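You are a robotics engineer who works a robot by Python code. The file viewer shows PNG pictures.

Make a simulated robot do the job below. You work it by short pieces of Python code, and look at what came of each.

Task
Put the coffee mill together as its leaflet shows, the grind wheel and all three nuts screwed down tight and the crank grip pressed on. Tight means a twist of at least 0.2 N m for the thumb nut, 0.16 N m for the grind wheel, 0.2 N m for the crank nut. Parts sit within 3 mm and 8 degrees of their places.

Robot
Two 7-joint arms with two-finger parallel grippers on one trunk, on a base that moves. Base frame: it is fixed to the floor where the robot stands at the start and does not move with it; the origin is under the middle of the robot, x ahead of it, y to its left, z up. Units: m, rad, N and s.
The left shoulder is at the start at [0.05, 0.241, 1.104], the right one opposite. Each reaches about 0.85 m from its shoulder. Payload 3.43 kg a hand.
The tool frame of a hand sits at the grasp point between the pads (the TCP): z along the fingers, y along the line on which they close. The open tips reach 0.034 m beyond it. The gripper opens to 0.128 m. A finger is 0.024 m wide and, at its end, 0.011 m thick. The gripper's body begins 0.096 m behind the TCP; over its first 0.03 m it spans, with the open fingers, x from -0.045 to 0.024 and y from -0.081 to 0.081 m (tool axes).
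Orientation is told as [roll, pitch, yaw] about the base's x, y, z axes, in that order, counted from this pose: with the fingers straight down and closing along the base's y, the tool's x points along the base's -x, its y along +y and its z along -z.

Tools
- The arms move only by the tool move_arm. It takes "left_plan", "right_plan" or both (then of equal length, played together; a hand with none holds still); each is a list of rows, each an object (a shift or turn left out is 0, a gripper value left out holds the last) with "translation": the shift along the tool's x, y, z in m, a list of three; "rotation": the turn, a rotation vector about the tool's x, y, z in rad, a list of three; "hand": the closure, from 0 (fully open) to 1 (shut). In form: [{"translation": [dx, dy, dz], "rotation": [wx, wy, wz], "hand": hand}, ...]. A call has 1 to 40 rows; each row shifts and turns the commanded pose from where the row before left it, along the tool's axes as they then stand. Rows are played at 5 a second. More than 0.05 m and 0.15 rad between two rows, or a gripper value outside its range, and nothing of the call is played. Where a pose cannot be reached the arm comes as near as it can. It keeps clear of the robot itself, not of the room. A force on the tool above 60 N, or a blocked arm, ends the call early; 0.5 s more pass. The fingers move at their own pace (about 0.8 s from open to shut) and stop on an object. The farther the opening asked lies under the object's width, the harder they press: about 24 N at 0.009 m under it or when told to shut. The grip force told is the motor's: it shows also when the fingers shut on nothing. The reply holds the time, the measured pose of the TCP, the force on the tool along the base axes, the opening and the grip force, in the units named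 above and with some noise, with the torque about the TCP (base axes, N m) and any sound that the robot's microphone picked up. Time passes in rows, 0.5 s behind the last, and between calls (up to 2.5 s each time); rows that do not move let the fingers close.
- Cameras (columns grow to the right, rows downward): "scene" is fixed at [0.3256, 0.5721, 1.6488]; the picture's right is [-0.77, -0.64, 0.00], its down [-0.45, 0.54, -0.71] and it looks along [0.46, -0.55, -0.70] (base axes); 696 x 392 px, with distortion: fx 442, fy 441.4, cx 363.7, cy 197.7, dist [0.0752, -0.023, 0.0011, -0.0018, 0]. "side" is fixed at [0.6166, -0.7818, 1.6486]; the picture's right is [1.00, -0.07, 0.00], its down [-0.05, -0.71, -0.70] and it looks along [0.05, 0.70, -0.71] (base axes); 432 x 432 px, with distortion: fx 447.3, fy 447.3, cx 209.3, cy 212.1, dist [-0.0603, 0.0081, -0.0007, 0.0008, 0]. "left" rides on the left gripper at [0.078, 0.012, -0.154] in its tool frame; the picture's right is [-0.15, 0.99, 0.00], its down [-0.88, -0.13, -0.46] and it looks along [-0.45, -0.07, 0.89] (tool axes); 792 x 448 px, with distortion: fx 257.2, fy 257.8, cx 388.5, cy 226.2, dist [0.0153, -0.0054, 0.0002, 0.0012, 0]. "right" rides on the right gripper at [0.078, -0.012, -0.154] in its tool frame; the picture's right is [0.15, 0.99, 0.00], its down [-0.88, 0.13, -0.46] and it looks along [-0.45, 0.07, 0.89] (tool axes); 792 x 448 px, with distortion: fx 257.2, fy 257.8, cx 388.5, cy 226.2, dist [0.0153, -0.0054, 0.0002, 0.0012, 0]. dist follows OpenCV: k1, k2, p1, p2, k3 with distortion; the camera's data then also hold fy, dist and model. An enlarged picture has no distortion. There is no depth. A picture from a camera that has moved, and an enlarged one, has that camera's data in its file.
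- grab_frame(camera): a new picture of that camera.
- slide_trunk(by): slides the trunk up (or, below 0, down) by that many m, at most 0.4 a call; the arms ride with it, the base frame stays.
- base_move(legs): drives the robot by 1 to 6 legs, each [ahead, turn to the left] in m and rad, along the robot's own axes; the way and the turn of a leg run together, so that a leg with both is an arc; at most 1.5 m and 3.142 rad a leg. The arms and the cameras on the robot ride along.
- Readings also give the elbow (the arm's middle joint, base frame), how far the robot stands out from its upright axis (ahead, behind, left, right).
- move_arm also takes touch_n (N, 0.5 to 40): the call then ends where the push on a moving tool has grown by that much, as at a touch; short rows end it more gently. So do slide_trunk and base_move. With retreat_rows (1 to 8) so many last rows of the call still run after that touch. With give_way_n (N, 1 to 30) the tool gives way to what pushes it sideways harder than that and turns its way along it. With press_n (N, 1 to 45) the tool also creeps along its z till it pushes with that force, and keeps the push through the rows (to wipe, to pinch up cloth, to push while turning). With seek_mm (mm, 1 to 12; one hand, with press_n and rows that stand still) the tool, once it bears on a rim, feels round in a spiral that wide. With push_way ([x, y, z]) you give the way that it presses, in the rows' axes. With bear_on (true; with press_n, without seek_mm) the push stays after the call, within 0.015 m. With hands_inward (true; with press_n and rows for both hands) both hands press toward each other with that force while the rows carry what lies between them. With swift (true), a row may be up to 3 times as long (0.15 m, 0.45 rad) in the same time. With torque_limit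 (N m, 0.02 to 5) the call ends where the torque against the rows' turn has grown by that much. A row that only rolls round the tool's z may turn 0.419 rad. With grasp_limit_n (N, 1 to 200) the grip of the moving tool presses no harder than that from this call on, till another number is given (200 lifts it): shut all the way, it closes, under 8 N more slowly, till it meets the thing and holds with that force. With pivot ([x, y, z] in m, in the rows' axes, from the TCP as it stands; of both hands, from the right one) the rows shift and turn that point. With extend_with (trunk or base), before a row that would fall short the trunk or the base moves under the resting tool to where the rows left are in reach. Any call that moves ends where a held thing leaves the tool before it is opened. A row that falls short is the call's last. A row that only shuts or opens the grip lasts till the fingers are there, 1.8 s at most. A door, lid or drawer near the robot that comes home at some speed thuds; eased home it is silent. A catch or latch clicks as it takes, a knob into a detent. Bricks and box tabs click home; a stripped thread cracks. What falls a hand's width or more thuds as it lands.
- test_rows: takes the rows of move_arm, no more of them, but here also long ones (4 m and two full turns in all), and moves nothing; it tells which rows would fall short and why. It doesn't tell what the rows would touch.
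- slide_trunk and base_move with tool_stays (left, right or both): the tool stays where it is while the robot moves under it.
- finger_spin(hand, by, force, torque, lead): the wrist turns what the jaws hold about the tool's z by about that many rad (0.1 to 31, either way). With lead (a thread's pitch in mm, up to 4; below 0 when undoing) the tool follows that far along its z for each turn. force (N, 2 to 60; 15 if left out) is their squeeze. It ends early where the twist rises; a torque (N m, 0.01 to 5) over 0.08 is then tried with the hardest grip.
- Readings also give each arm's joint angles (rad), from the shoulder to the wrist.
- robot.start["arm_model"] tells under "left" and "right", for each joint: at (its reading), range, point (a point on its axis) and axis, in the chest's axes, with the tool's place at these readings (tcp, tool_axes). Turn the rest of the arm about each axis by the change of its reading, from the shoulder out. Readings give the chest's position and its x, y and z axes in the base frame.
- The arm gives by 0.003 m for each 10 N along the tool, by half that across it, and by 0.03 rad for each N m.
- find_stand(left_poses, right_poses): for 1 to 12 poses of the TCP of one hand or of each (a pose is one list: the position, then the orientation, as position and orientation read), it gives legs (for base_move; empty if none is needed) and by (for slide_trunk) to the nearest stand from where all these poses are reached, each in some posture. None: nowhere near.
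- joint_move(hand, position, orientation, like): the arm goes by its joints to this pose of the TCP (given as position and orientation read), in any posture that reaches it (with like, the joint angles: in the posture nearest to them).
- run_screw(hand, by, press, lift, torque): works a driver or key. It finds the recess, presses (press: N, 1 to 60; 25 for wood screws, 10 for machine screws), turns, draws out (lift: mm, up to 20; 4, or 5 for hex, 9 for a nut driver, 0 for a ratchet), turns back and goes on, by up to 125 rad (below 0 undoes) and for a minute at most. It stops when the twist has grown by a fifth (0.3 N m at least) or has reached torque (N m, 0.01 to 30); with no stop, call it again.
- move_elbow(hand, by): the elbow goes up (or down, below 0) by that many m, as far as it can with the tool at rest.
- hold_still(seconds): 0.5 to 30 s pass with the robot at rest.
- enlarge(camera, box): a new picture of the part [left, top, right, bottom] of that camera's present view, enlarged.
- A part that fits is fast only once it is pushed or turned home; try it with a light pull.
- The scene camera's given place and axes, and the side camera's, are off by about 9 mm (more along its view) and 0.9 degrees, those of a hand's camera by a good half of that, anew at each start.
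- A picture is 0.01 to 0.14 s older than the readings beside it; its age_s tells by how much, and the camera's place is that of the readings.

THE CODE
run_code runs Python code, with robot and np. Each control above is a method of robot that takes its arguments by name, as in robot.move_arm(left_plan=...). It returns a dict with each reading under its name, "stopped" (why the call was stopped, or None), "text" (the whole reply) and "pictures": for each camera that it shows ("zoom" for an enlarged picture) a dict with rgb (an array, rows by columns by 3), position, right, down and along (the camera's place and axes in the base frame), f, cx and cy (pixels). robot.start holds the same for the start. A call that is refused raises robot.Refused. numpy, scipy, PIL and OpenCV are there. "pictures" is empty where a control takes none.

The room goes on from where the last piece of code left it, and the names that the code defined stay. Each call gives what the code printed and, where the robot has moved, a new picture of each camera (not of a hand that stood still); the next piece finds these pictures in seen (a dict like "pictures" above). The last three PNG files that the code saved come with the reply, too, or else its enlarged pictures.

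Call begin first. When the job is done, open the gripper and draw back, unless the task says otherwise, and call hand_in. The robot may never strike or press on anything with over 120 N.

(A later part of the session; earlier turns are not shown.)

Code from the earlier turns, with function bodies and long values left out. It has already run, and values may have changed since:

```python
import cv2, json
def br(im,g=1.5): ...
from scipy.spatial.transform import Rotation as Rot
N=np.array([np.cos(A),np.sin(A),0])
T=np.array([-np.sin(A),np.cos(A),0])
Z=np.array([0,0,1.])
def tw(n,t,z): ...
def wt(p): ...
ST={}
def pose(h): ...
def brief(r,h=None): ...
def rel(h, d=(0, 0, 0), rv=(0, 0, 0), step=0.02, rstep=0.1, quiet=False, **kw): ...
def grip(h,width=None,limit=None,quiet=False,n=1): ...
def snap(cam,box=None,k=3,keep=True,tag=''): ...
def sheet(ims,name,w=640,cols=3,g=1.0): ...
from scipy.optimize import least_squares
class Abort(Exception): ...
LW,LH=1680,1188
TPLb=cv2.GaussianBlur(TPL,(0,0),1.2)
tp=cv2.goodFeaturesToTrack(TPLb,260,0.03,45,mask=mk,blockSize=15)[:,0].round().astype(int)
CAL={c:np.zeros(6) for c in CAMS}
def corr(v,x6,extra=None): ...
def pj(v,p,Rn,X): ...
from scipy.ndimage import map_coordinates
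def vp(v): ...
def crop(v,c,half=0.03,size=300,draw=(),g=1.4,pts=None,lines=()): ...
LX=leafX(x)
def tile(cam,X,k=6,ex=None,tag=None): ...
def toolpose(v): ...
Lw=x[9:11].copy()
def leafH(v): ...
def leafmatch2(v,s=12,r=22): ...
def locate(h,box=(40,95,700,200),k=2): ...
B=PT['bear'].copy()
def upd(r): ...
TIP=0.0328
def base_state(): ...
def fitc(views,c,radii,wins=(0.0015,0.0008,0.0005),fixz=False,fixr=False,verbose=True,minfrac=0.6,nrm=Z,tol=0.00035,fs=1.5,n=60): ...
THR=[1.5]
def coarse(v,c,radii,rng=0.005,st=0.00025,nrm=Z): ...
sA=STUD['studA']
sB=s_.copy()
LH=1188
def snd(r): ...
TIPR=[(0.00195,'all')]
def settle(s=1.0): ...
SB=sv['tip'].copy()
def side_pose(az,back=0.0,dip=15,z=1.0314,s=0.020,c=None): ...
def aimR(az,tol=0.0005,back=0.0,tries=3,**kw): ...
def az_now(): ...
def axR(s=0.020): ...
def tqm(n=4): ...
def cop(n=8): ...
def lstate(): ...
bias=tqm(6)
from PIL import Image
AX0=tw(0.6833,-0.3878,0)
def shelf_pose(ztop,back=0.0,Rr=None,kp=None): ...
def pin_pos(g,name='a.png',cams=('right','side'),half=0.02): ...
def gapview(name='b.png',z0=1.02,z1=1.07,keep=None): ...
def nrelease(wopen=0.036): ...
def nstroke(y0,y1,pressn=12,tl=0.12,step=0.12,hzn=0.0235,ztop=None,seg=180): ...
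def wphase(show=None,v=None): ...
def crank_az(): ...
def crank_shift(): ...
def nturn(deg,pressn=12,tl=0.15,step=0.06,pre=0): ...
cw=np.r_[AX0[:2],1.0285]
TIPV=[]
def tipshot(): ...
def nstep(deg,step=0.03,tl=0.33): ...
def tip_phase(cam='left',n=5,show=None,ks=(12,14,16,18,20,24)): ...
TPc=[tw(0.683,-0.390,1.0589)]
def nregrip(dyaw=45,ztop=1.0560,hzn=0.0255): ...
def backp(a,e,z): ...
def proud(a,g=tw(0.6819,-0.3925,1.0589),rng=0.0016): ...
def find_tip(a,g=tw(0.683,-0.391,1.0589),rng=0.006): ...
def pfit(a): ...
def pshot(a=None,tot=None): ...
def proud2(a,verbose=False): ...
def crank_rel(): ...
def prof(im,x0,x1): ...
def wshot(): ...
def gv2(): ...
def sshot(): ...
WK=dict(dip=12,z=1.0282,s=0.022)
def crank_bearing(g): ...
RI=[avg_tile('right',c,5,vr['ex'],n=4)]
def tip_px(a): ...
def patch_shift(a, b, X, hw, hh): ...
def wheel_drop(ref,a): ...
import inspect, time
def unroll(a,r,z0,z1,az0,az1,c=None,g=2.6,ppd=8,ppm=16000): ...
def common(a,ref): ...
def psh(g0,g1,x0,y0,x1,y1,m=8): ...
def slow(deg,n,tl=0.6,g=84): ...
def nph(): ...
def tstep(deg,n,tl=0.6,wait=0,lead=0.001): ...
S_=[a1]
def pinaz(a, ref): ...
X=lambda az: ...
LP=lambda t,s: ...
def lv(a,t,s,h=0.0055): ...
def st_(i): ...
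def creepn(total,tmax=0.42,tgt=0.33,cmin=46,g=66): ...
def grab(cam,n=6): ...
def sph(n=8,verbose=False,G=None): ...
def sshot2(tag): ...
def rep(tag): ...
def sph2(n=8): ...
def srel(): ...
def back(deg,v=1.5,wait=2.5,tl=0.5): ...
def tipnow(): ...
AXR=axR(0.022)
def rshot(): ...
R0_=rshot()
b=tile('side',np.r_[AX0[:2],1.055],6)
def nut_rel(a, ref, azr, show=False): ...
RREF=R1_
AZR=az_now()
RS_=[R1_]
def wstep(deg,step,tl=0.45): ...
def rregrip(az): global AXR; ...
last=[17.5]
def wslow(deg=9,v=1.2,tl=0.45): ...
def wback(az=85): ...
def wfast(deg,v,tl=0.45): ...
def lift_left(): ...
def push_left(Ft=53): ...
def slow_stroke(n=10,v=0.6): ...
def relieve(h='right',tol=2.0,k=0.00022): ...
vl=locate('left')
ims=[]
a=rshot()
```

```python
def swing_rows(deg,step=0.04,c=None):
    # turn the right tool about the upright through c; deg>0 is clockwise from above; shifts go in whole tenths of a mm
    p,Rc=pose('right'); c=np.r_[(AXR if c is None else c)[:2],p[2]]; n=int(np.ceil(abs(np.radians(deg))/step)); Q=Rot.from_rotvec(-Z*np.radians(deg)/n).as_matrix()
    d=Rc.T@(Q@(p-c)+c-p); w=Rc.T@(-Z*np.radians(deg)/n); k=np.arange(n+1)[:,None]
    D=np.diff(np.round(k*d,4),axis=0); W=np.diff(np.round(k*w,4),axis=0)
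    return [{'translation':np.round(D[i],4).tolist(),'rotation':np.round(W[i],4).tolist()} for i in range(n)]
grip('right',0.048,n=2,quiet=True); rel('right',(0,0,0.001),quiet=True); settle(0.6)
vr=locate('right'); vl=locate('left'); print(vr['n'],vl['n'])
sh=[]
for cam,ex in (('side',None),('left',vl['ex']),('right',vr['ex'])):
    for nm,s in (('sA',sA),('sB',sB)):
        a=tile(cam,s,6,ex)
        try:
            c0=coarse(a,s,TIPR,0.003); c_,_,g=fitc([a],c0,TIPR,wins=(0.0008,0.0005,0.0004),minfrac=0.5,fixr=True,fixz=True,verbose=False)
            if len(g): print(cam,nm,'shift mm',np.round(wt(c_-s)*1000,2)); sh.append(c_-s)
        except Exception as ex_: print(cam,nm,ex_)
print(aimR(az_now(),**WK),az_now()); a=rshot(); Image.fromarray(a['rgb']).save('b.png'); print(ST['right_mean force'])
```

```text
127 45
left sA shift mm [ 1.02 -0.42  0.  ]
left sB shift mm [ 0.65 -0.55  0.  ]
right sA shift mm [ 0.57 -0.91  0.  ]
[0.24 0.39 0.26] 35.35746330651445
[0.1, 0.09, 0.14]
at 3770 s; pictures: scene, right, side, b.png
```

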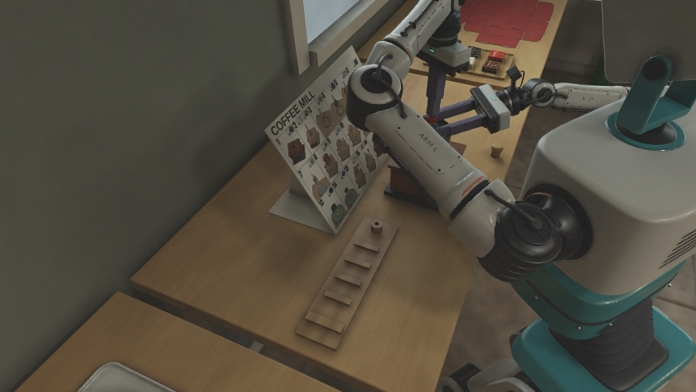

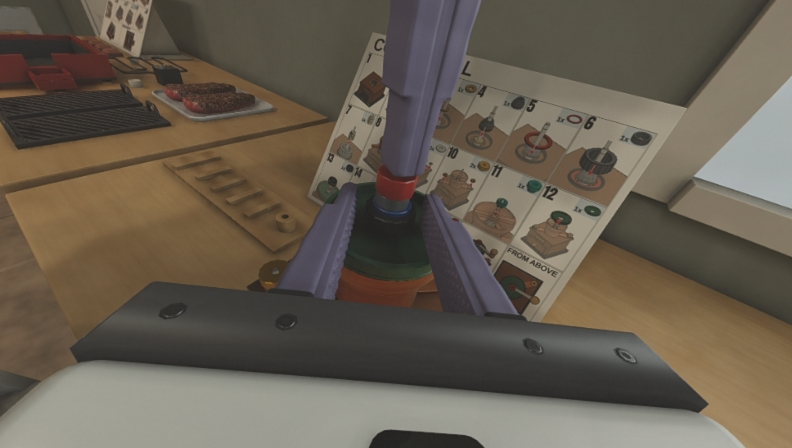

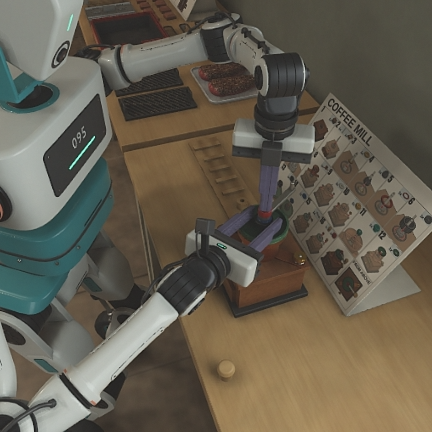

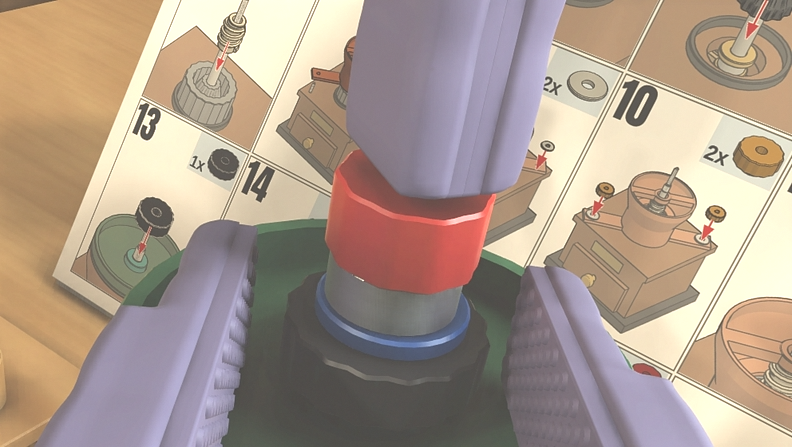

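```python
dsh=tw(0.00075,-0.0006,0); AXN=AX0.copy()
src=inspect.getsource(nut_rel).replace('c=AX0*','c=AXN*'); exec(src)
AX0=AX0+dsh; cw=cw+dsh; sA=sA+dsh; sB=sB+dsh; B=B+dsh; SB=SB+dsh; tipc=np.r_[AX0[:2],1.0589]; TPc[0]=tipc.copy()
print(aimR(az_now(),**WK)); grip('right',None,limit=60,n=2,quiet=True); AXR=axR(0.022); print('w',ST['right_width'],ST['right_mean force'],wt(AXR))
wback(); print(push_left(50)); lstate(); print(ST['right_mean force']); a=rshot(); print(last,nut_rel(a,RREF,AZR)); last[0]=nut_rel(a,RREF,AZR)[0]
def slow_stroke(n=10,v=0.6):
    low=0
    for i in range(n):
        if az_now()-v*7.9<35: break
        t,s,d=wslow(v*7.9,v)
        if s: return 'stop'
        if np.hypot(*ST['right_contact_force'][:2])>7: return 'side force'
        low=low+1 if d<0.7 else 0
        if low>=2: return 'seated'
    return 'end'
print(slow_stroke()); Image.fromarray(RS_[-1]['rgb']).save('a.png')
```

```text
leaflet not seen 0
Traceback (most recent call last):
  File "code320", line 4, in <module>
    print(aimR(az_now(),**WK)); grip('right',None,limit=60,n=2,quiet=True); AXR=axR(0.022); print('w',ST['right_width'],ST['right_mean force'],wt(AXR))
          ~~~~^^^^^^^^^^^^^^^
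  File "code169", line 5, in aimR
    if vr['n']<20: raise Abort('leaflet')
                   ^^^^^^^^^^^^^^^^^^^^^^
Abort: leaflet
at 3772 s; pictures: scene, side, 7250_zoom.png, 7254_zoom.png, 7255_zoom.png
```

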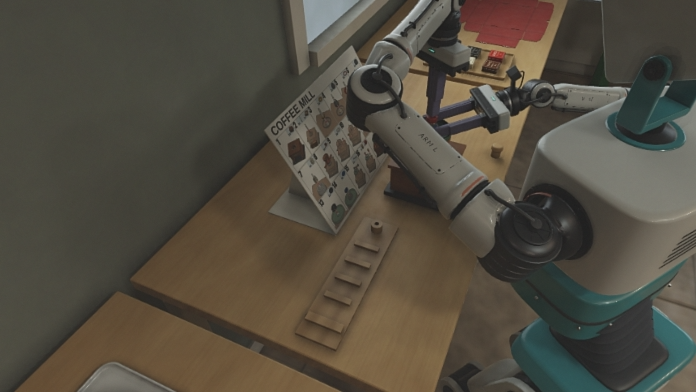

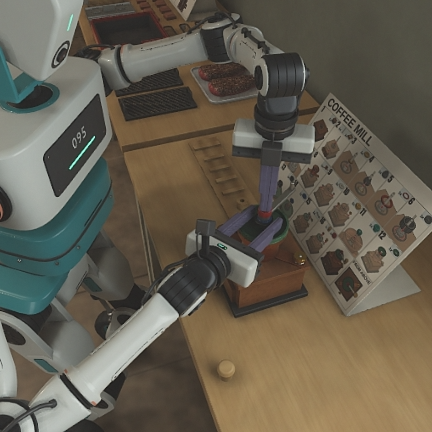

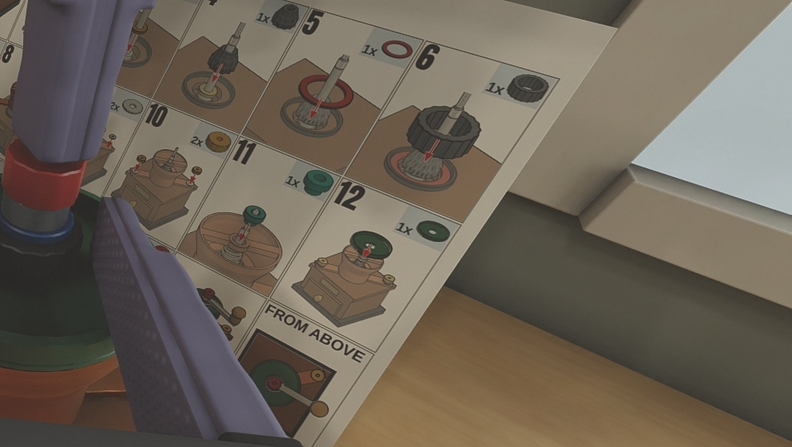

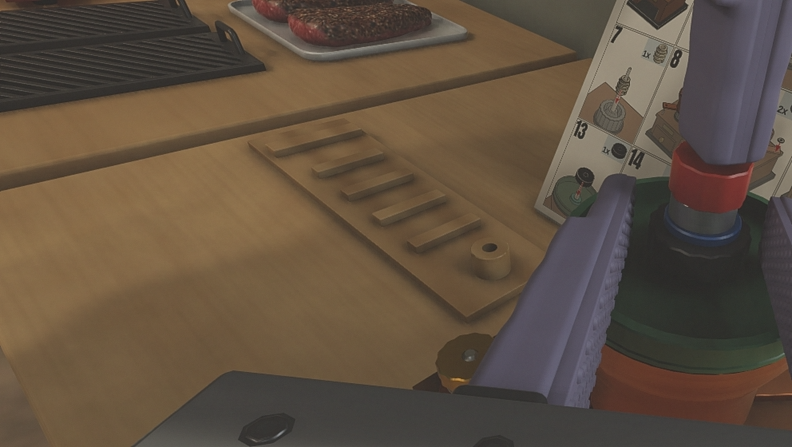

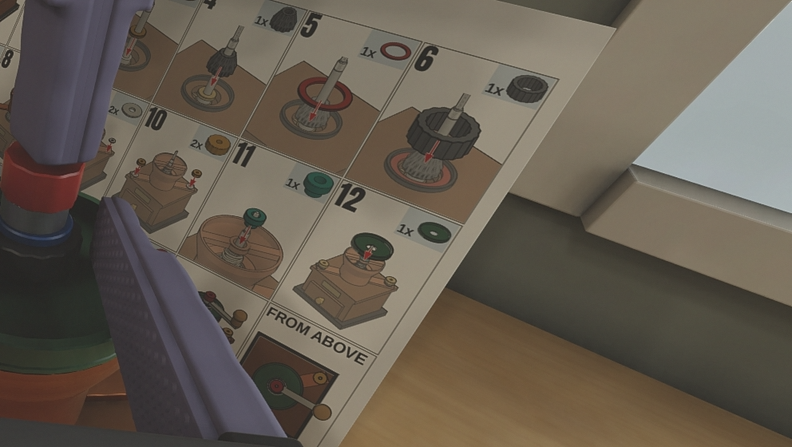

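```python
for i in range(4):
    settle(0.5); vr=locate('right'); print(vr['n'],np.round(vr['ex']*1000,1))
    if vr['n']>=20: break
assert vr['n']>=20
print(np.round(wt(side_pose(az_now(),**WK)[0]-toolpose(vr)[0])*1000,2))
grip('right',None,limit=60,n=2,quiet=True); AXR=axR(0.022); print('w',ST['right_width'],ST['right_mean force'],wt(AXR))
wback(); print(push_left(50)); lstate(); print(ST['right_mean force']); a=rshot(); print(last,nut_rel(a,RREF,AZR)); last[0]=nut_rel(a,RREF,AZR)[0]
def slow_stroke(n=10,v=0.6):
    low=0
    for i in range(n):
        if az_now()-v*7.9<35: break
        t,s,d=wslow(v*7.9,v)
        if s: return 'stop'
        if np.hypot(*ST['right_contact_force'][:2])>7: return 'side force'
        low=low+1 if d<0.7 else 0
        if low>=2: return 'seated'
    return 'end'
print(slow_stroke()); Image.fromarray(RS_[-1]['rgb']).save('a.png')
```

```text
leaflet not seen 0
0 [0. 0. 0. 0. 0. 0.]
leaflet not seen 0
0 [0. 0. 0. 0. 0. 0.]
leaflet not seen 0
0 [0. 0. 0. 0. 0. 0.]
leaflet not seen 0
0 [0. 0. 0. 0. 0. 0.]
Traceback (most recent call last):
  File "code321", line 4, in <module>
    assert vr['n']>=20
           ^^^^^^^^^^^
AssertionError
at 3774 s; pictures: scene, side, 7268_zoom.png, 7271_zoom.png, 7272_zoom.png
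```

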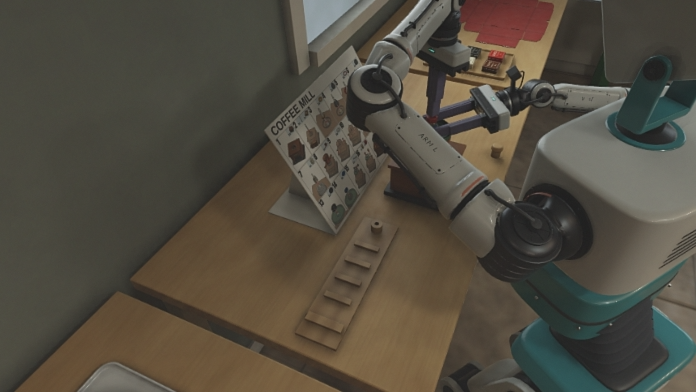

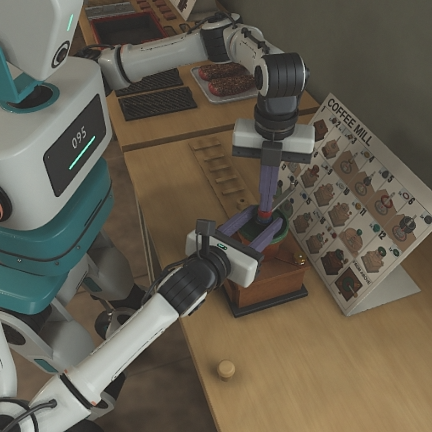

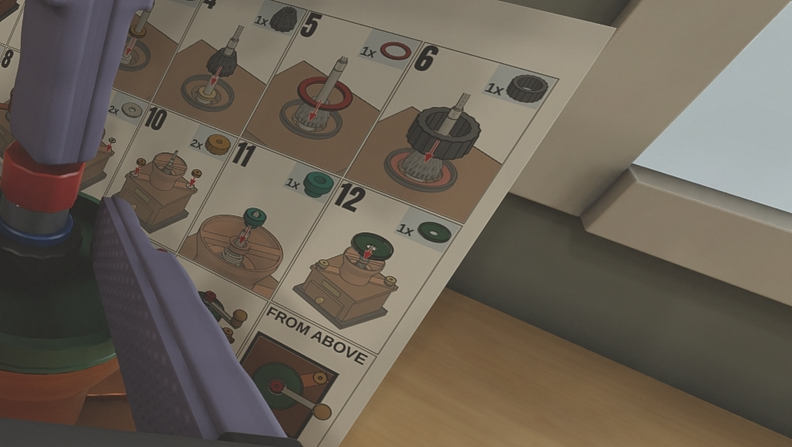

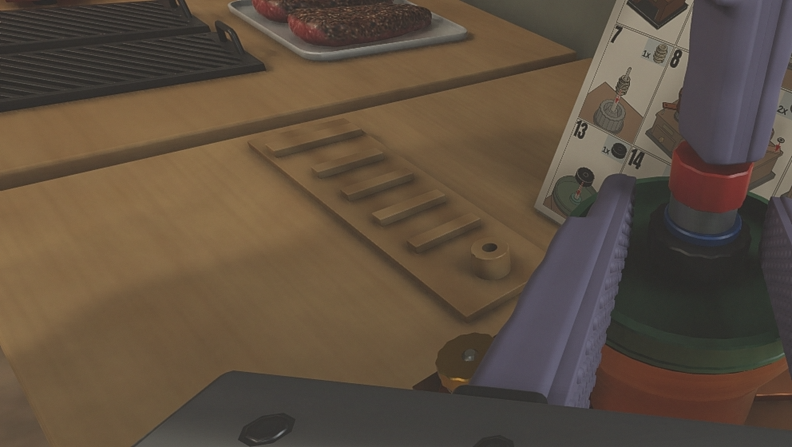

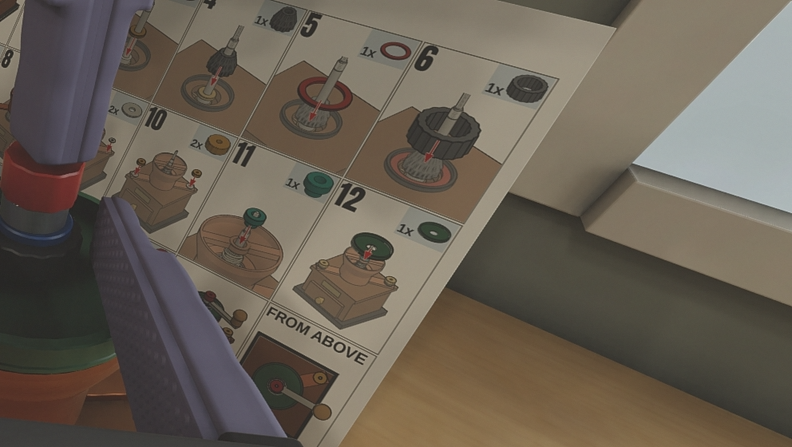

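```python
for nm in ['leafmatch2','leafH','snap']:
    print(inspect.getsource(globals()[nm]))
print(type(src),type(sh),B,wt(B),AX0,LX.shape)
```

```text
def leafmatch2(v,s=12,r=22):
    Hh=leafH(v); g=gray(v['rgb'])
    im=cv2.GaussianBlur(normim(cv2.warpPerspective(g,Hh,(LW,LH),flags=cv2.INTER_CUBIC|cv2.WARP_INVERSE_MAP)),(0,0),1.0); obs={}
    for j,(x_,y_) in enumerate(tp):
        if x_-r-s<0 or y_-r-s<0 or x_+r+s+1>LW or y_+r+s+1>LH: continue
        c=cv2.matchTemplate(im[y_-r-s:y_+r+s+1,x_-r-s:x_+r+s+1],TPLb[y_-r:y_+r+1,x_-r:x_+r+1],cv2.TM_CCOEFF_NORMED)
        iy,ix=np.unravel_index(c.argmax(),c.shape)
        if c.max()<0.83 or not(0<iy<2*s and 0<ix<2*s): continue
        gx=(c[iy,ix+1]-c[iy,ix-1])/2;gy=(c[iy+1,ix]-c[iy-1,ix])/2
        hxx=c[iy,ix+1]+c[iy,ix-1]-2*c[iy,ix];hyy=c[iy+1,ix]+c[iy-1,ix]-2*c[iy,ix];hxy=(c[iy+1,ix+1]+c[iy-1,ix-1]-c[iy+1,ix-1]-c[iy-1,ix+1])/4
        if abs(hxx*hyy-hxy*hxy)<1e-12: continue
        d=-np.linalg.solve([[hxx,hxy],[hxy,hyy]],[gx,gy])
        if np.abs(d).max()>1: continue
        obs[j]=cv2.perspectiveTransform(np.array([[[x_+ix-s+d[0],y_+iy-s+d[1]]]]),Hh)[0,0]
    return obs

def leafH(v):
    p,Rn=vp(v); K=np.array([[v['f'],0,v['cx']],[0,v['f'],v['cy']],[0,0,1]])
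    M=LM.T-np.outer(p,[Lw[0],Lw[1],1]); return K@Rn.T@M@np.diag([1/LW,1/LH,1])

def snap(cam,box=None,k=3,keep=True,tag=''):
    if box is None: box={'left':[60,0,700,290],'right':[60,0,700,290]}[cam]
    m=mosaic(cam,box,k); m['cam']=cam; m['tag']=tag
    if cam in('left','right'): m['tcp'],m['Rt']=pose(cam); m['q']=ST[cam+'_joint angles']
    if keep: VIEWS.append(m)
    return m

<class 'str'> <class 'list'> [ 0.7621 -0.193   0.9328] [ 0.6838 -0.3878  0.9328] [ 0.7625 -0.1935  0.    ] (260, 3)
at 3774 s; pictures: none, as the robot has not moved
```

```python
settle(0.5)
v=snap('right',box=[40,95,700,200],k=2,keep=False,tag='right'); v['ex']=np.zeros(6); print(LW,LH,len(tp),Lw,v['rgb'].shape)
im=cv2.warpPerspective(v['rgb'],leafH(v),(LW,LH),flags=cv2.INTER_CUBIC|cv2.WARP_INVERSE_MAP); t_=np.clip(TPLb*40+128,0,255).astype(np.uint8)
Image.fromarray(np.vstack([br(im,1.5),np.dstack([t_]*3)])).resize((LW//2,LH)).save('a.png')
print([len(leafmatch2(v,s_)) for s_ in (16,30,45)]); print(locate('left')['n']); brief(ST,'right')
```

```text
1680 1188 260 [-0.0027  0.0022] (445, 1456, 3)
[0, 118, 116]
44
right ntz [ 0.667  -0.4007  1.0332] ori [  -0.5   78.  -145.1] F [-0.08, -0.05, 0.02] w 0.0485 g 0.1 q [ 0.97  0.79 -1.13  1.99 -1.54  0.39 -0.42]
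at 3775 s; pictures: scene, side, a.png
```

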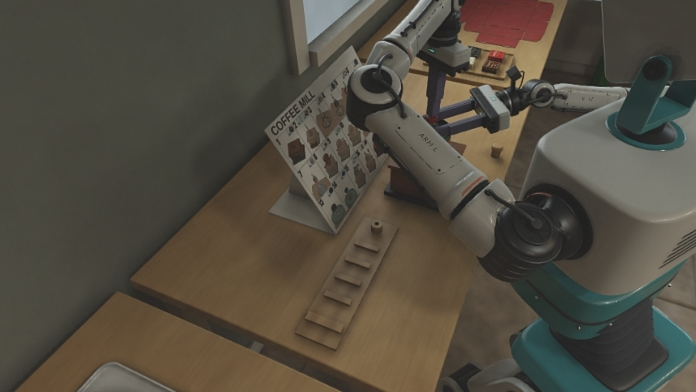

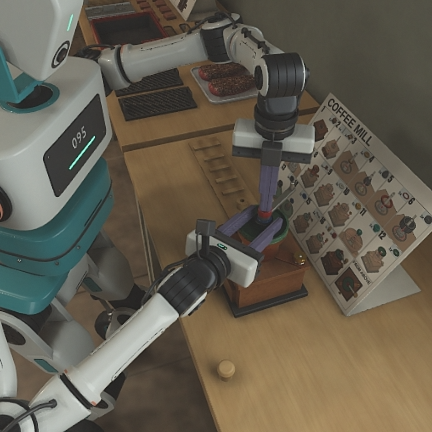

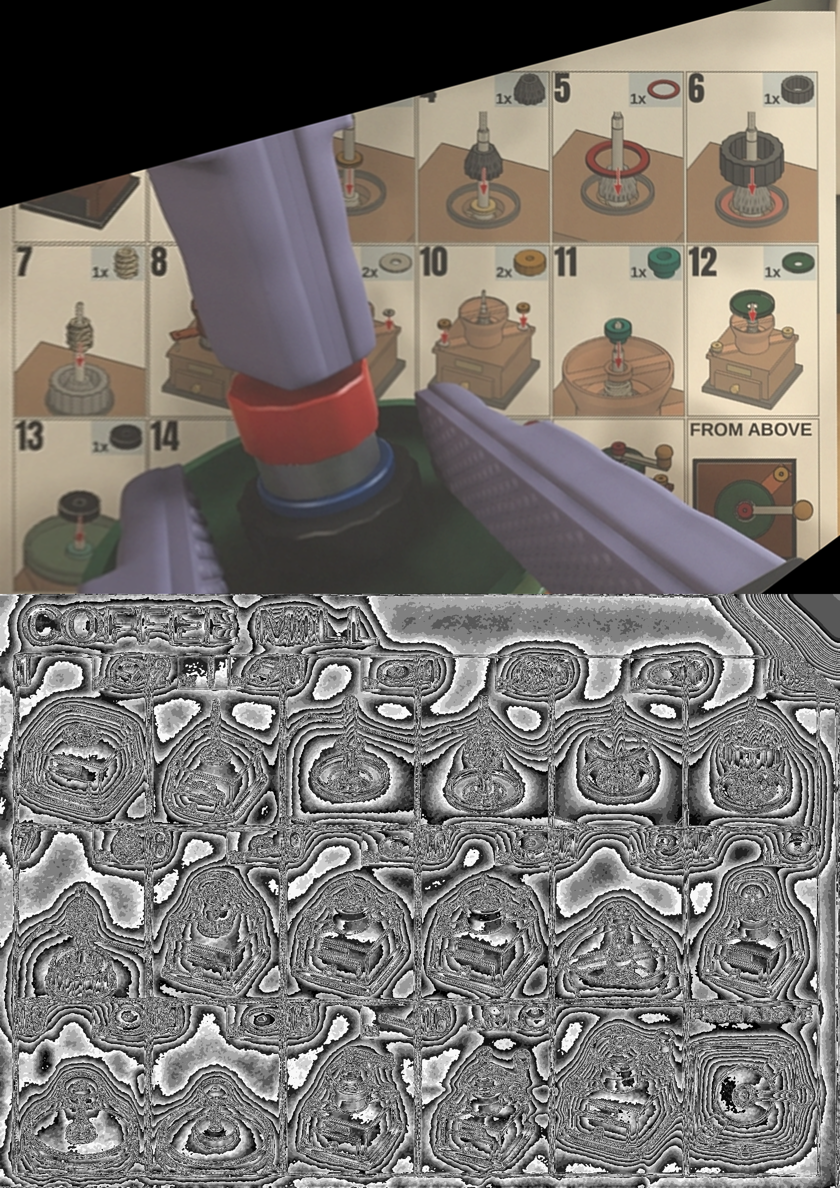

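```python
def locate(h,box=(40,95,700,200),k=2):
    v=snap(h,box=list(box),k=k,keep=False,tag=h); v['ex']=np.zeros(6); v['n']=0
    for s_ in (16,6):
        ob=leafmatch2(v,s_); js=list(ob)
        if s_==16 and len(js)<30:
            ob2=leafmatch2(v,34)
            if len(ob2)>len(js)+5: ob=ob2; js=list(ob)
        if len(js)<12: print('leaflet not seen',len(js)); return v
        o=np.array([ob[j] for j in js])
        s=least_squares(lambda e:np.r_[((pj(v,*corr(v,CAL[h],e),LX[js])-o)/0.3).ravel(),e/[.002,.002,.002,.001,.001,.001]],v['ex'],x_scale=0.001,loss='cauchy',f_scale=1.5)
        v['ex']=s.x; v['n']=len(js)
    return v
vr=locate('right'); print(vr['n'],np.round(vr['ex']*1000,1)); tpr,Rr_=toolpose(vr); P_,Rr=side_pose(az_now(),**WK)
print('err',np.round(wt(P_-tpr)*1000,2),np.round(np.degrees(Rot.from_matrix(Rr_.T@Rr).as_rotvec()),2),'reading vs seen',np.round(wt(pose('right')[0]-tpr)*1000,2))
a=rshot(); Image.fromarray(a['rgb']).save('b.png'); settle(0.5)
```

```text
123 [ 2.4 -2.2 -2.9  1.8  1.   2.8]
err [ 0.09 -0.32 -0.13] [-0.08 -0.22 -0.18] reading vs seen [ 0.61 -0.12  0.3 ]
at 3775 s; pictures: scene, side, b.png
```

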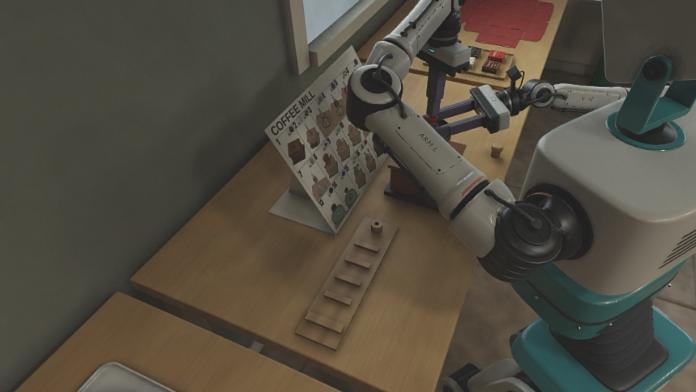

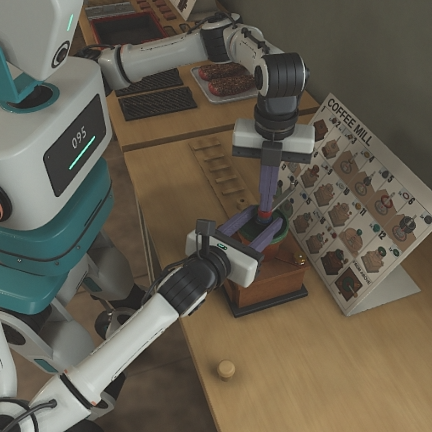

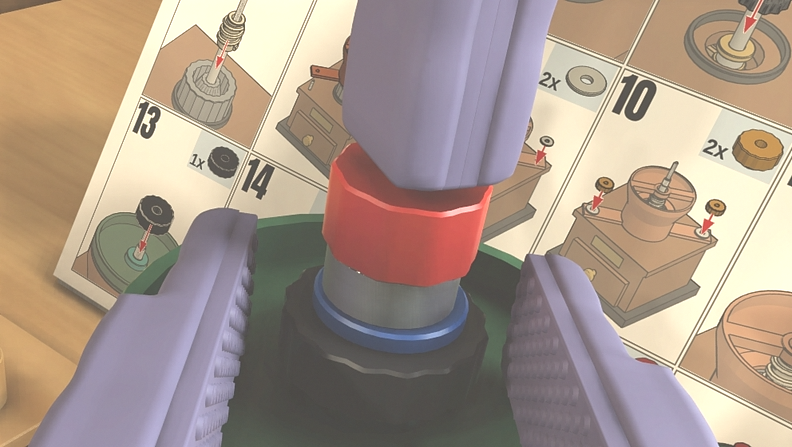

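```python
grip('right',None,limit=60,n=2,quiet=True); AXR=axR(0.022); print('w',ST['right_width'],ST['right_mean force'],wt(AXR))
rel('left',(0,0,0.0015),quiet=True)
wback(); print(push_left(50)); lstate(); print(ST['right_mean force']); a=rshot(); print(last,nut_rel(a,RREF,AZR)); last[0]=nut_rel(a,RREF,AZR)[0]
def slow_stroke(n=10,v=0.6):
    low=0
    for i in range(n):
        if az_now()-v*7.9<35: break
        t,s,d=wslow(v*7.9,v)
        if s: return 'stop'
        if np.hypot(*ST['right_contact_force'][:2])>8: return 'side force'
        low=low+1 if d<0.7 else 0
        if low>=2: return 'seated'
    return 'end'
print(slow_stroke()); Image.fromarray(RS_[-1]['rgb']).save('a.png')
```

```text
w 0.0344 [0.09, 0.28, -0.02] [ 0.6846 -0.3882  1.0285]
lifted [0.25, -0.08, -0.52]
az 85.0 [0.1, -0.72, -0.19] None
[0.07, 1.61, 49.2]
tips [ 0.684  -0.3886  1.0587] lean [   0.97   -1.04 -119.19] cop (array([-2. ,  2.9]), array([-0.1,  1.4, 48.9]))
[3.67, -2.08, -0.43]
[16.5] (17.1, 0.184)
az 80.3 R 0.18 L 0.24 nut (19.2, 0.177) FR [2.6, -0.7, -0.2] FL [-1.7, 0.0, 49.7] w 0.0344 []
     wheel on shaft +2.1, in all 43.1
az 76.1 R 0.23 L 0.21 nut (22.3, 0.184) FR [5.6, -2.1, 0.3] FL [-0.6, 1.7, 48.7] w 0.0344 []
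     wheel on shaft +3.1, in all 46.2
az 71.4 R 0.20 L 0.17 nut (26.2, 0.176) FR [3.8, -3.5, 0.1] FL [-0.8, 2.0, 49.1] w 0.0344 []
     wheel on shaft +3.9, in all 50.1
az 67.0 R 0.16 L 0.11 nut (31.0, 0.185) FR [2.5, -2.3, 0.1] FL [-0.3, 1.8, 48.5] w 0.0344 []
     wheel on shaft +4.8, in all 54.9
az 62.1 R 0.28 L 0.08 nut (35.5, 0.21) FR [2.6, -2.7, 0.1] FL [0.0, 2.4, 48.6] w 0.0344 []
     wheel on shaft +4.5, in all 59.4
az 57.7 R 0.10 L 0.08 nut (3.8, 0.205) FR [1.8, -2.2, 0.0] FL [-0.2, 1.6, 48.3] w 0.0344 []
     wheel on shaft +4.3, in all 63.7
az 52.9 R 0.10 L 0.04 nut (8.4, 0.195) FR [1.3, -2.5, -0.4] FL [0.0, 1.7, 48.1] w 0.0344 []
     wheel on shaft +4.6, in all 68.3
az 48.1 R 0.05 L 0.07 nut (13.5, 0.195) FR [1.4, -2.5, 0.0] FL [2.2, 2.0, 48.9] w 0.0344 []
     wheel on shaft +5.1, in all 73.4
az 43.7 R 0.11 L 0.03 nut (17.4, 0.203) FR [1.4, -3.8, 0.2] FL [0.0, 2.7, 48.5] w 0.0344 []
     wheel on shaft +3.9, in all 77.3
az 39.2 R 0.31 L 0.12 nut (21.4, 0.203) FR [0.9, -5.4, 0.4] FL [0.4, 2.0, 49.5] w 0.0343 []
     wheel on shaft +4.0, in all 81.3
end
at 3876 s; pictures: scene, right, side, a.png
```

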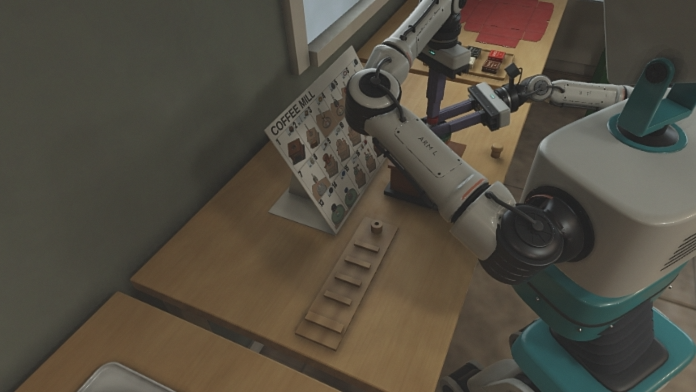

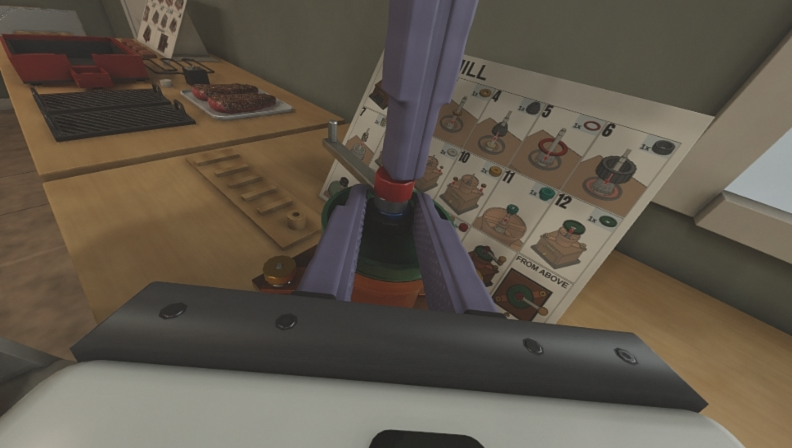

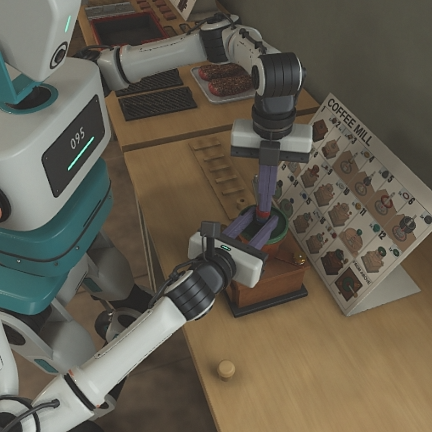

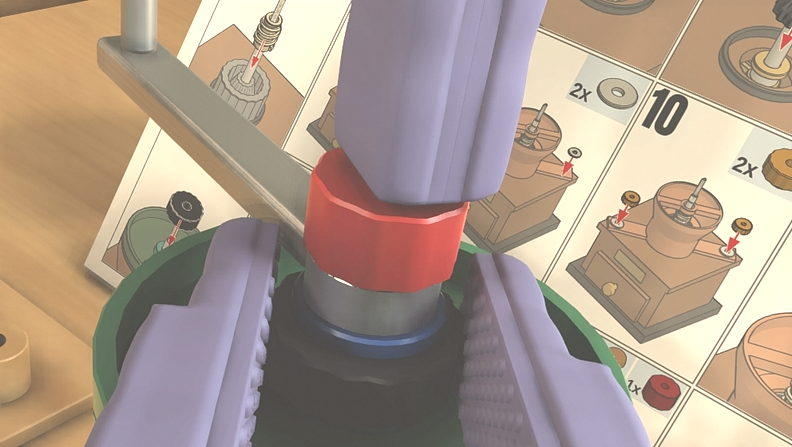

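```python
print(cop(3)); print('lifted',lift_left(),ST['right_mean force'],np.round(tqm(3)-bias,3))
rel('left',(0,0,0.012),step=0.006,quiet=True); grip('left',0.036,n=2,quiet=True); settle(0.5)
vr=locate('right'); vl=locate('left'); print('crank',crank_bearing(65),'az',az_now())
def avg2(cam,c,k,ex,n=8,gain=1.4):
    G=[tile(cam,c,k,ex) for i in range(n)]; a=dict(G[0]); a.pop('_sm',None); a['rgb']=np.clip(np.mean([common(b,a).astype(np.float32) for b in G],0)*gain,0,255).astype(np.uint8); return a
a=avg2('right',np.r_[AX0[:2],1.041],6,vr['ex']); STK=[a]; Image.fromarray(br(cv2.resize(a['rgb'],None,fx=1.8,fy=1.8,interpolation=cv2.INTER_CUBIC),1.5)).save('a.png')
b=avg2('right',np.r_[AX0[:2],1.056],4,vr['ex'],gain=1.5); print(proud2(b),wheel_drop(RI[0],b))
b=tile('side',np.r_[AX0[:2],1.04],6); Image.fromarray(br(cv2.resize(b['rgb'],None,fx=2,fy=2,interpolation=cv2.INTER_CUBIC),1.5)).save('b.png')
```

```text
(array([-1.6,  2.9]), array([ 1.1,  2.3, 48.9]))
lifted [0.1, -0.24, -0.25] [-0.59, -1.84, 0.51] [0.017 0.012]
crank 74.2 az 39.24536378570088
Traceback (most recent call last):
  File "code326", line 7, in <module>
    b=avg2('right',np.r_[AX0[:2],1.056],4,vr['ex'],gain=1.5); print(proud2(b),wheel_drop(RI[0],b))
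                                                                              ~~~~~~~~~~^^^^^^^^^
  File "code274", line 15, in wheel_drop
    q,sc=patch_shift(ref,a,X,48,13); tq_,ct=tip_px(a); up=pj(a,*vp(a),X+Z*0.001)[0]-pj(a,*vp(a),X)[0]
         ~~~~~~~~~~~^^^^^^^^^^^^^^^
  File "code274", line 12, in patch_shift
    return np.array([u2-m+i+sub(*R_[j,i-1:i+2]),v2-m+j+sub(*R_[j-1:j+2,i])]),R_.max()
                            ~~~^^^^^^^^^^^^^^^^
TypeError: patch_shift.<locals>.<lambda>() missing 3 required positional arguments: 'y0', 'y1', and 'y2'
at 3886 s; pictures: scene, left, side, a.png
```

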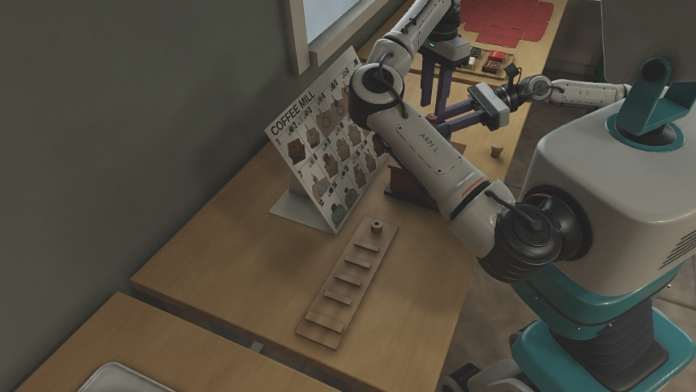

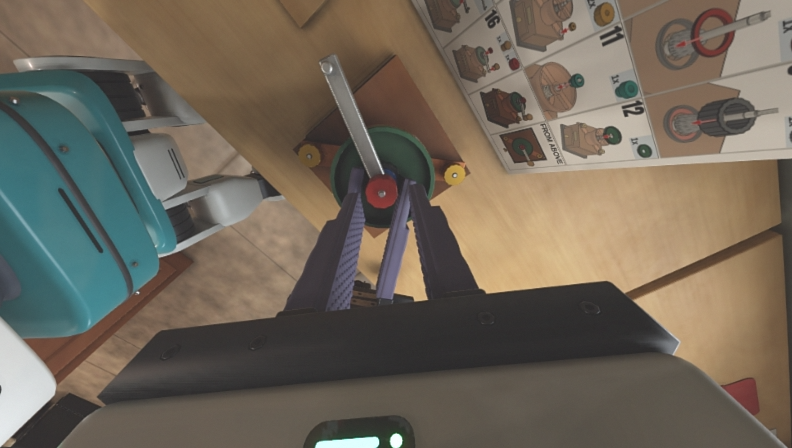

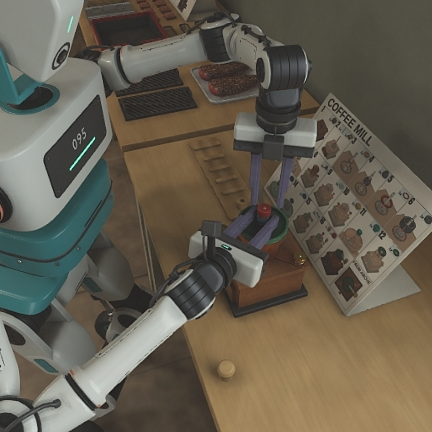

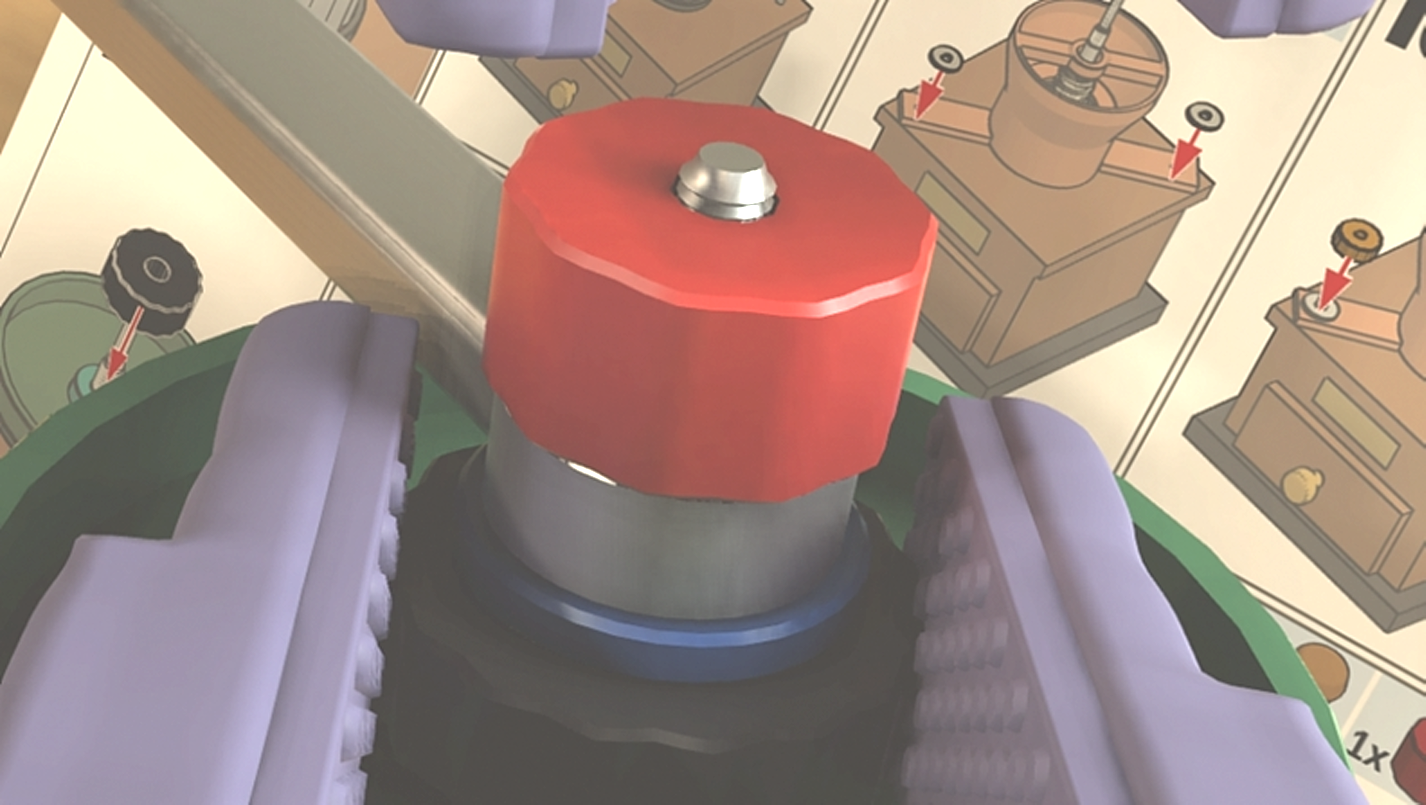

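```python
def stack(a,lab=''):
    a=dict(a); a.pop('_sm',None); pv=vp(a); p_=pv[0]
    ct=find_tip(a,g=np.r_[AX0[:2],1.0589],rng=0.005); th=THR[0]; THR[0]=2.0
    ct,_,gd=fitc([a],ct,[(0.00195,'all')],wins=(0.0003,0.0002),fixz=True,fixr=True,minfrac=0.4,verbose=False,n=120,tol=0.0001); THR[0]=th
    hv=(ct-p_)*[1,1,0]; hv/=np.linalg.norm(hv); a0=np.arctan2(hv@T,hv@N)+np.pi; im=cv2.GaussianBlur(a['rgb'].astype(np.float32),(0,0),0.7)
    def strip_(r,z0,z1,half):
        th=a0+np.radians(np.arange(-half,half+0.1,1.0)); U=np.cos(th)[:,None]*N+np.sin(th)[:,None]*T; zs=np.arange(z0,z1,0.00002)
        q=pj(a,*pv,((ct*[1,1,0]+U*r)[:,None]+zs[None,:,None]*Z).reshape(-1,3))
        return zs,np.stack([map_coordinates(im[...,k],[q[:,1],q[:,0]],order=1) for k in range(3)],-1).reshape(len(th),len(zs),3),q[:,1].max()
    out={}
    zs,v,_=strip_(0.0127,1.039,1.046,18); red=(v[...,0]-v[...,1])/(v[...,0]+v[...,1]+10); out['nut bottom']=np.mean(zs[np.gradient(red,axis=1).argmax(1)])
    zs,v,_=strip_(0.0125,1.026,1.036,18); bl=cv2.GaussianBlur((v[...,2]-v[...,0])/(v[...,2]+v[...,0]+10),(0,0),3); g=np.gradient(bl,axis=1); out['washer top']=np.median(zs[g.argmin(1)]); out['washer bottom']=np.median(zs[g.argmax(1)])
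    zs,v,ym=strip_(0.0178,1.0255,1.0305,22); gg=v.mean(2); gg=cv2.GaussianBlur(gg,(0,0),sigmaX=6,sigmaY=0.5)-cv2.GaussianBlur(gg,(0,0),sigmaX=30,sigmaY=0.5); w=np.clip(gg.max(1),0,None); out['wheel rim']=np.mean(zs[gg.argmax(1)][w>0.3*np.median(w)])
    try: pr=proud2(a)
    except Exception: pr=(np.nan,)*3
    print(lab,{k:round((1.0589-x)*1000,2) for k,x in out.items()},'proud %.2f %.2f'%(pr[0],pr[2]),'ymax %.0f'%ym)
for i in (1,3,10,12,20,22,24,31,33,34,38,40,41): 
    try: stack(TIPV[i],'T%d'%i)
    except Exception as ex: print(i,ex)
stack(S_[-1],'after crank push'); stack(R0_,'before reseat'); stack(b,'now'); stack(STK[0],'now6')
```

```text
T1 {'nut bottom': np.float64(17.95), 'washer top': np.float64(31.78), 'washer bottom': np.float64(23.78), 'wheel rim': np.float64(31.62)} proud 2.19 2.24 ymax 439
T3 {'nut bottom': np.float64(16.9), 'washer top': np.float64(23.46), 'washer bottom': np.float64(25.28), 'wheel rim': np.float64(32.08)} proud 2.17 2.32 ymax 417
T10 {'nut bottom': np.float64(17.4), 'washer top': np.float64(31.26), 'washer bottom': np.float64(23.22), 'wheel rim': np.float64(32.26)} proud 2.32 2.35 ymax 452
T12 {'nut bottom': np.float64(17.27), 'washer top': np.float64(31.9), 'washer bottom': np.float64(24.02), 'wheel rim': np.float64(31.17)} proud 2.45 2.34 ymax 443
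T20 {'nut bottom': np.float64(16.22), 'washer top': np.float64(28.66), 'washer bottom': np.float64(23.84), 'wheel rim': np.float64(31.47)} proud 2.58 2.32 ymax 457
T22 {'nut bottom': np.float64(16.25), 'washer top': np.float64(31.64), 'washer bottom': np.float64(23.28), 'wheel rim': np.float64(31.46)} proud 2.61 2.37 ymax 457
T24 {'nut bottom': np.float64(15.99), 'washer top': np.float64(29.98), 'washer bottom': np.float64(23.52), 'wheel rim': np.float64(30.76)} proud 2.56 2.49 ymax 462
T31 {'nut bottom': np.float64(16.07), 'washer top': np.float64(24.88), 'washer bottom': np.float64(29.8), 'wheel rim': np.float64(30.52)} proud 2.51 2.68 ymax 444
T33 {'nut bottom': np.float64(16.08), 'washer top': np.float64(24.84), 'washer bottom': np.float64(29.86), 'wheel rim': np.float64(30.57)} proud 2.49 2.63 ymax 444
T34 {'nut bottom': np.float64(15.64), 'washer top': np.float64(24.24), 'washer bottom': np.float64(29.26), 'wheel rim': np.float64(31.07)} proud 2.42 2.70 ymax 448
T38 {'nut bottom': np.float64(16.25), 'washer top': np.float64(25.4), 'washer bottom': np.float64(30.14), 'wheel rim': np.float64(30.92)} proud 2.52 2.63 ymax 443
T40 {'nut bottom': np.float64(16.46), 'washer top': np.float64(25.64), 'washer bottom': np.float64(30.5), 'wheel rim': np.float64(31.31)} proud 2.55 2.62 ymax 441
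T41 {'nut bottom': np.float64(16.61), 'washer top': np.float64(25.82), 'washer bottom': np.float64(30.68), 'wheel rim': np.float64(31.55)} proud 2.60 2.54 ymax 440
after crank push {'nut bottom': np.float64(16.28), 'washer top': np.float64(25.38), 'washer bottom': np.float64(30.28), 'wheel rim': np.float64(31.76)} proud 2.52 2.77 ymax 448
before reseat {'nut bottom': np.float64(16.11), 'washer top': np.float64(25.14), 'washer bottom': np.float64(29.96), 'wheel rim': np.float64(30.56)} proud 2.55 2.68 ymax 399
now {'nut bottom': np.float64(16.07), 'washer top': np.float64(25.28), 'washer bottom': np.float64(27.58), 'wheel rim': np.float64(30.8)} proud 2.51 2.82 ymax 437
now6 {'nut bottom': np.float64(16.08), 'washer top': np.float64(25.36), 'washer bottom': np.float64(27.5), 'wheel rim': np.float64(30.86)} proud 2.52 2.81 ymax 431
at 3886 s; pictures: none, as the robot has not moved
```

```python
grip('left',None,limit=60,n=2,quiet=True)
rregrip(84.3)
def push_left(Ft=49,off=(0.0022,-0.0022)):
    vl=locate('left'); tp_,Rt_=toolpose(vl); tip=tp_+Rt_[:,2]*TIP; e=wt(np.r_[AX0[:2],0]+tw(off[0],off[1],0)-tip)
    if np.hypot(*e[:2])>0.0005 and ST['left_mean force'][2]<3: rel('left',(e[0],e[1],0),step=0.002,quiet=True)
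    if tip[2]>1.0612: rel('left',(0,0,1.0603-tip[2]),step=0.003,quiet=True,touch_n=6)
    r=upd(robot.move_arm(left_plan=[{}]*10,press_n=44)); settle(0.5)
    for i in range(4):
        F=ST['left_mean force'][2]
        if F>Ft-2.0: break
        if F<25: raise Abort('no push %s'%F)
        rel('left',(0,0,-min(0.004,(Ft-F)*0.00045)),step=0.0015,quiet=True); settle(0.8)
    return ST['left_mean force']
print(push_left()); lstate(); print(ST['right_mean force']); a=rshot(); print(last,nut_rel(a,RREF,AZR)); last[0]=nut_rel(a,RREF,AZR)[0]; Image.fromarray(a['rgb']).save('b.png')
for i in range(8):
    t,s,d=wslow(4.5,1.5,tl=0.26)
    if s or d<2 or max(t)>0.24 or np.hypot(*ST['right_contact_force'][:2])>8: break
print(np.round(tqm(4)-bias,3)); Image.fromarray(RS_[-1]['rgb']).save('a.png')
```

```text
regrip az 84.5 [-0.11  0.1  -0.35] w 0.0344 FR [-0.12, -0.02, 0.1] FL [-0.06, -0.14, -0.09] [ 0.005 -0.018]
[-0.87, 1.97, 48.87]
tips [ 0.6835 -0.3908  1.0586] lean [   0.87   -0.61 -119.26] cop (array([-1. ,  5.4]), array([-0.2,  2. , 48.7]))
[2.87, -1.85, -0.03]
[21.4] (12.4, 0.181)
az 80.0 R 0.12 L 0.04 nut (16.0, 0.187) FR [3.0, -1.7, 0.1] FL [-0.5, 2.4, 48.8] w 0.0344 []
     wheel on shaft +3.6, in all 84.9
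az 75.7 R 0.15 L 0.03 nut (20.3, 0.182) FR [1.0, -3.1, 0.3] FL [-0.3, 1.7, 48.1] w 0.0344 []
     wheel on shaft +4.3, in all 89.2
az 71.3 R 0.19 L 0.06 nut (24.1, 0.179) FR [1.0, -1.7, -0.1] FL [-0.2, 1.3, 49.2] w 0.0344 []
     wheel on shaft +3.8, in all 93.0
az 67.0 R 0.25 L 0.09 nut (28.7, 0.175) FR [0.4, -3.1, 1.0] FL [-0.7, 1.9, 48.3] w 0.0344 []
     wheel on shaft +4.6, in all 97.6
[0.206 0.085]
at 3922 s; pictures: scene, right, left, side, b.png, a.png
```

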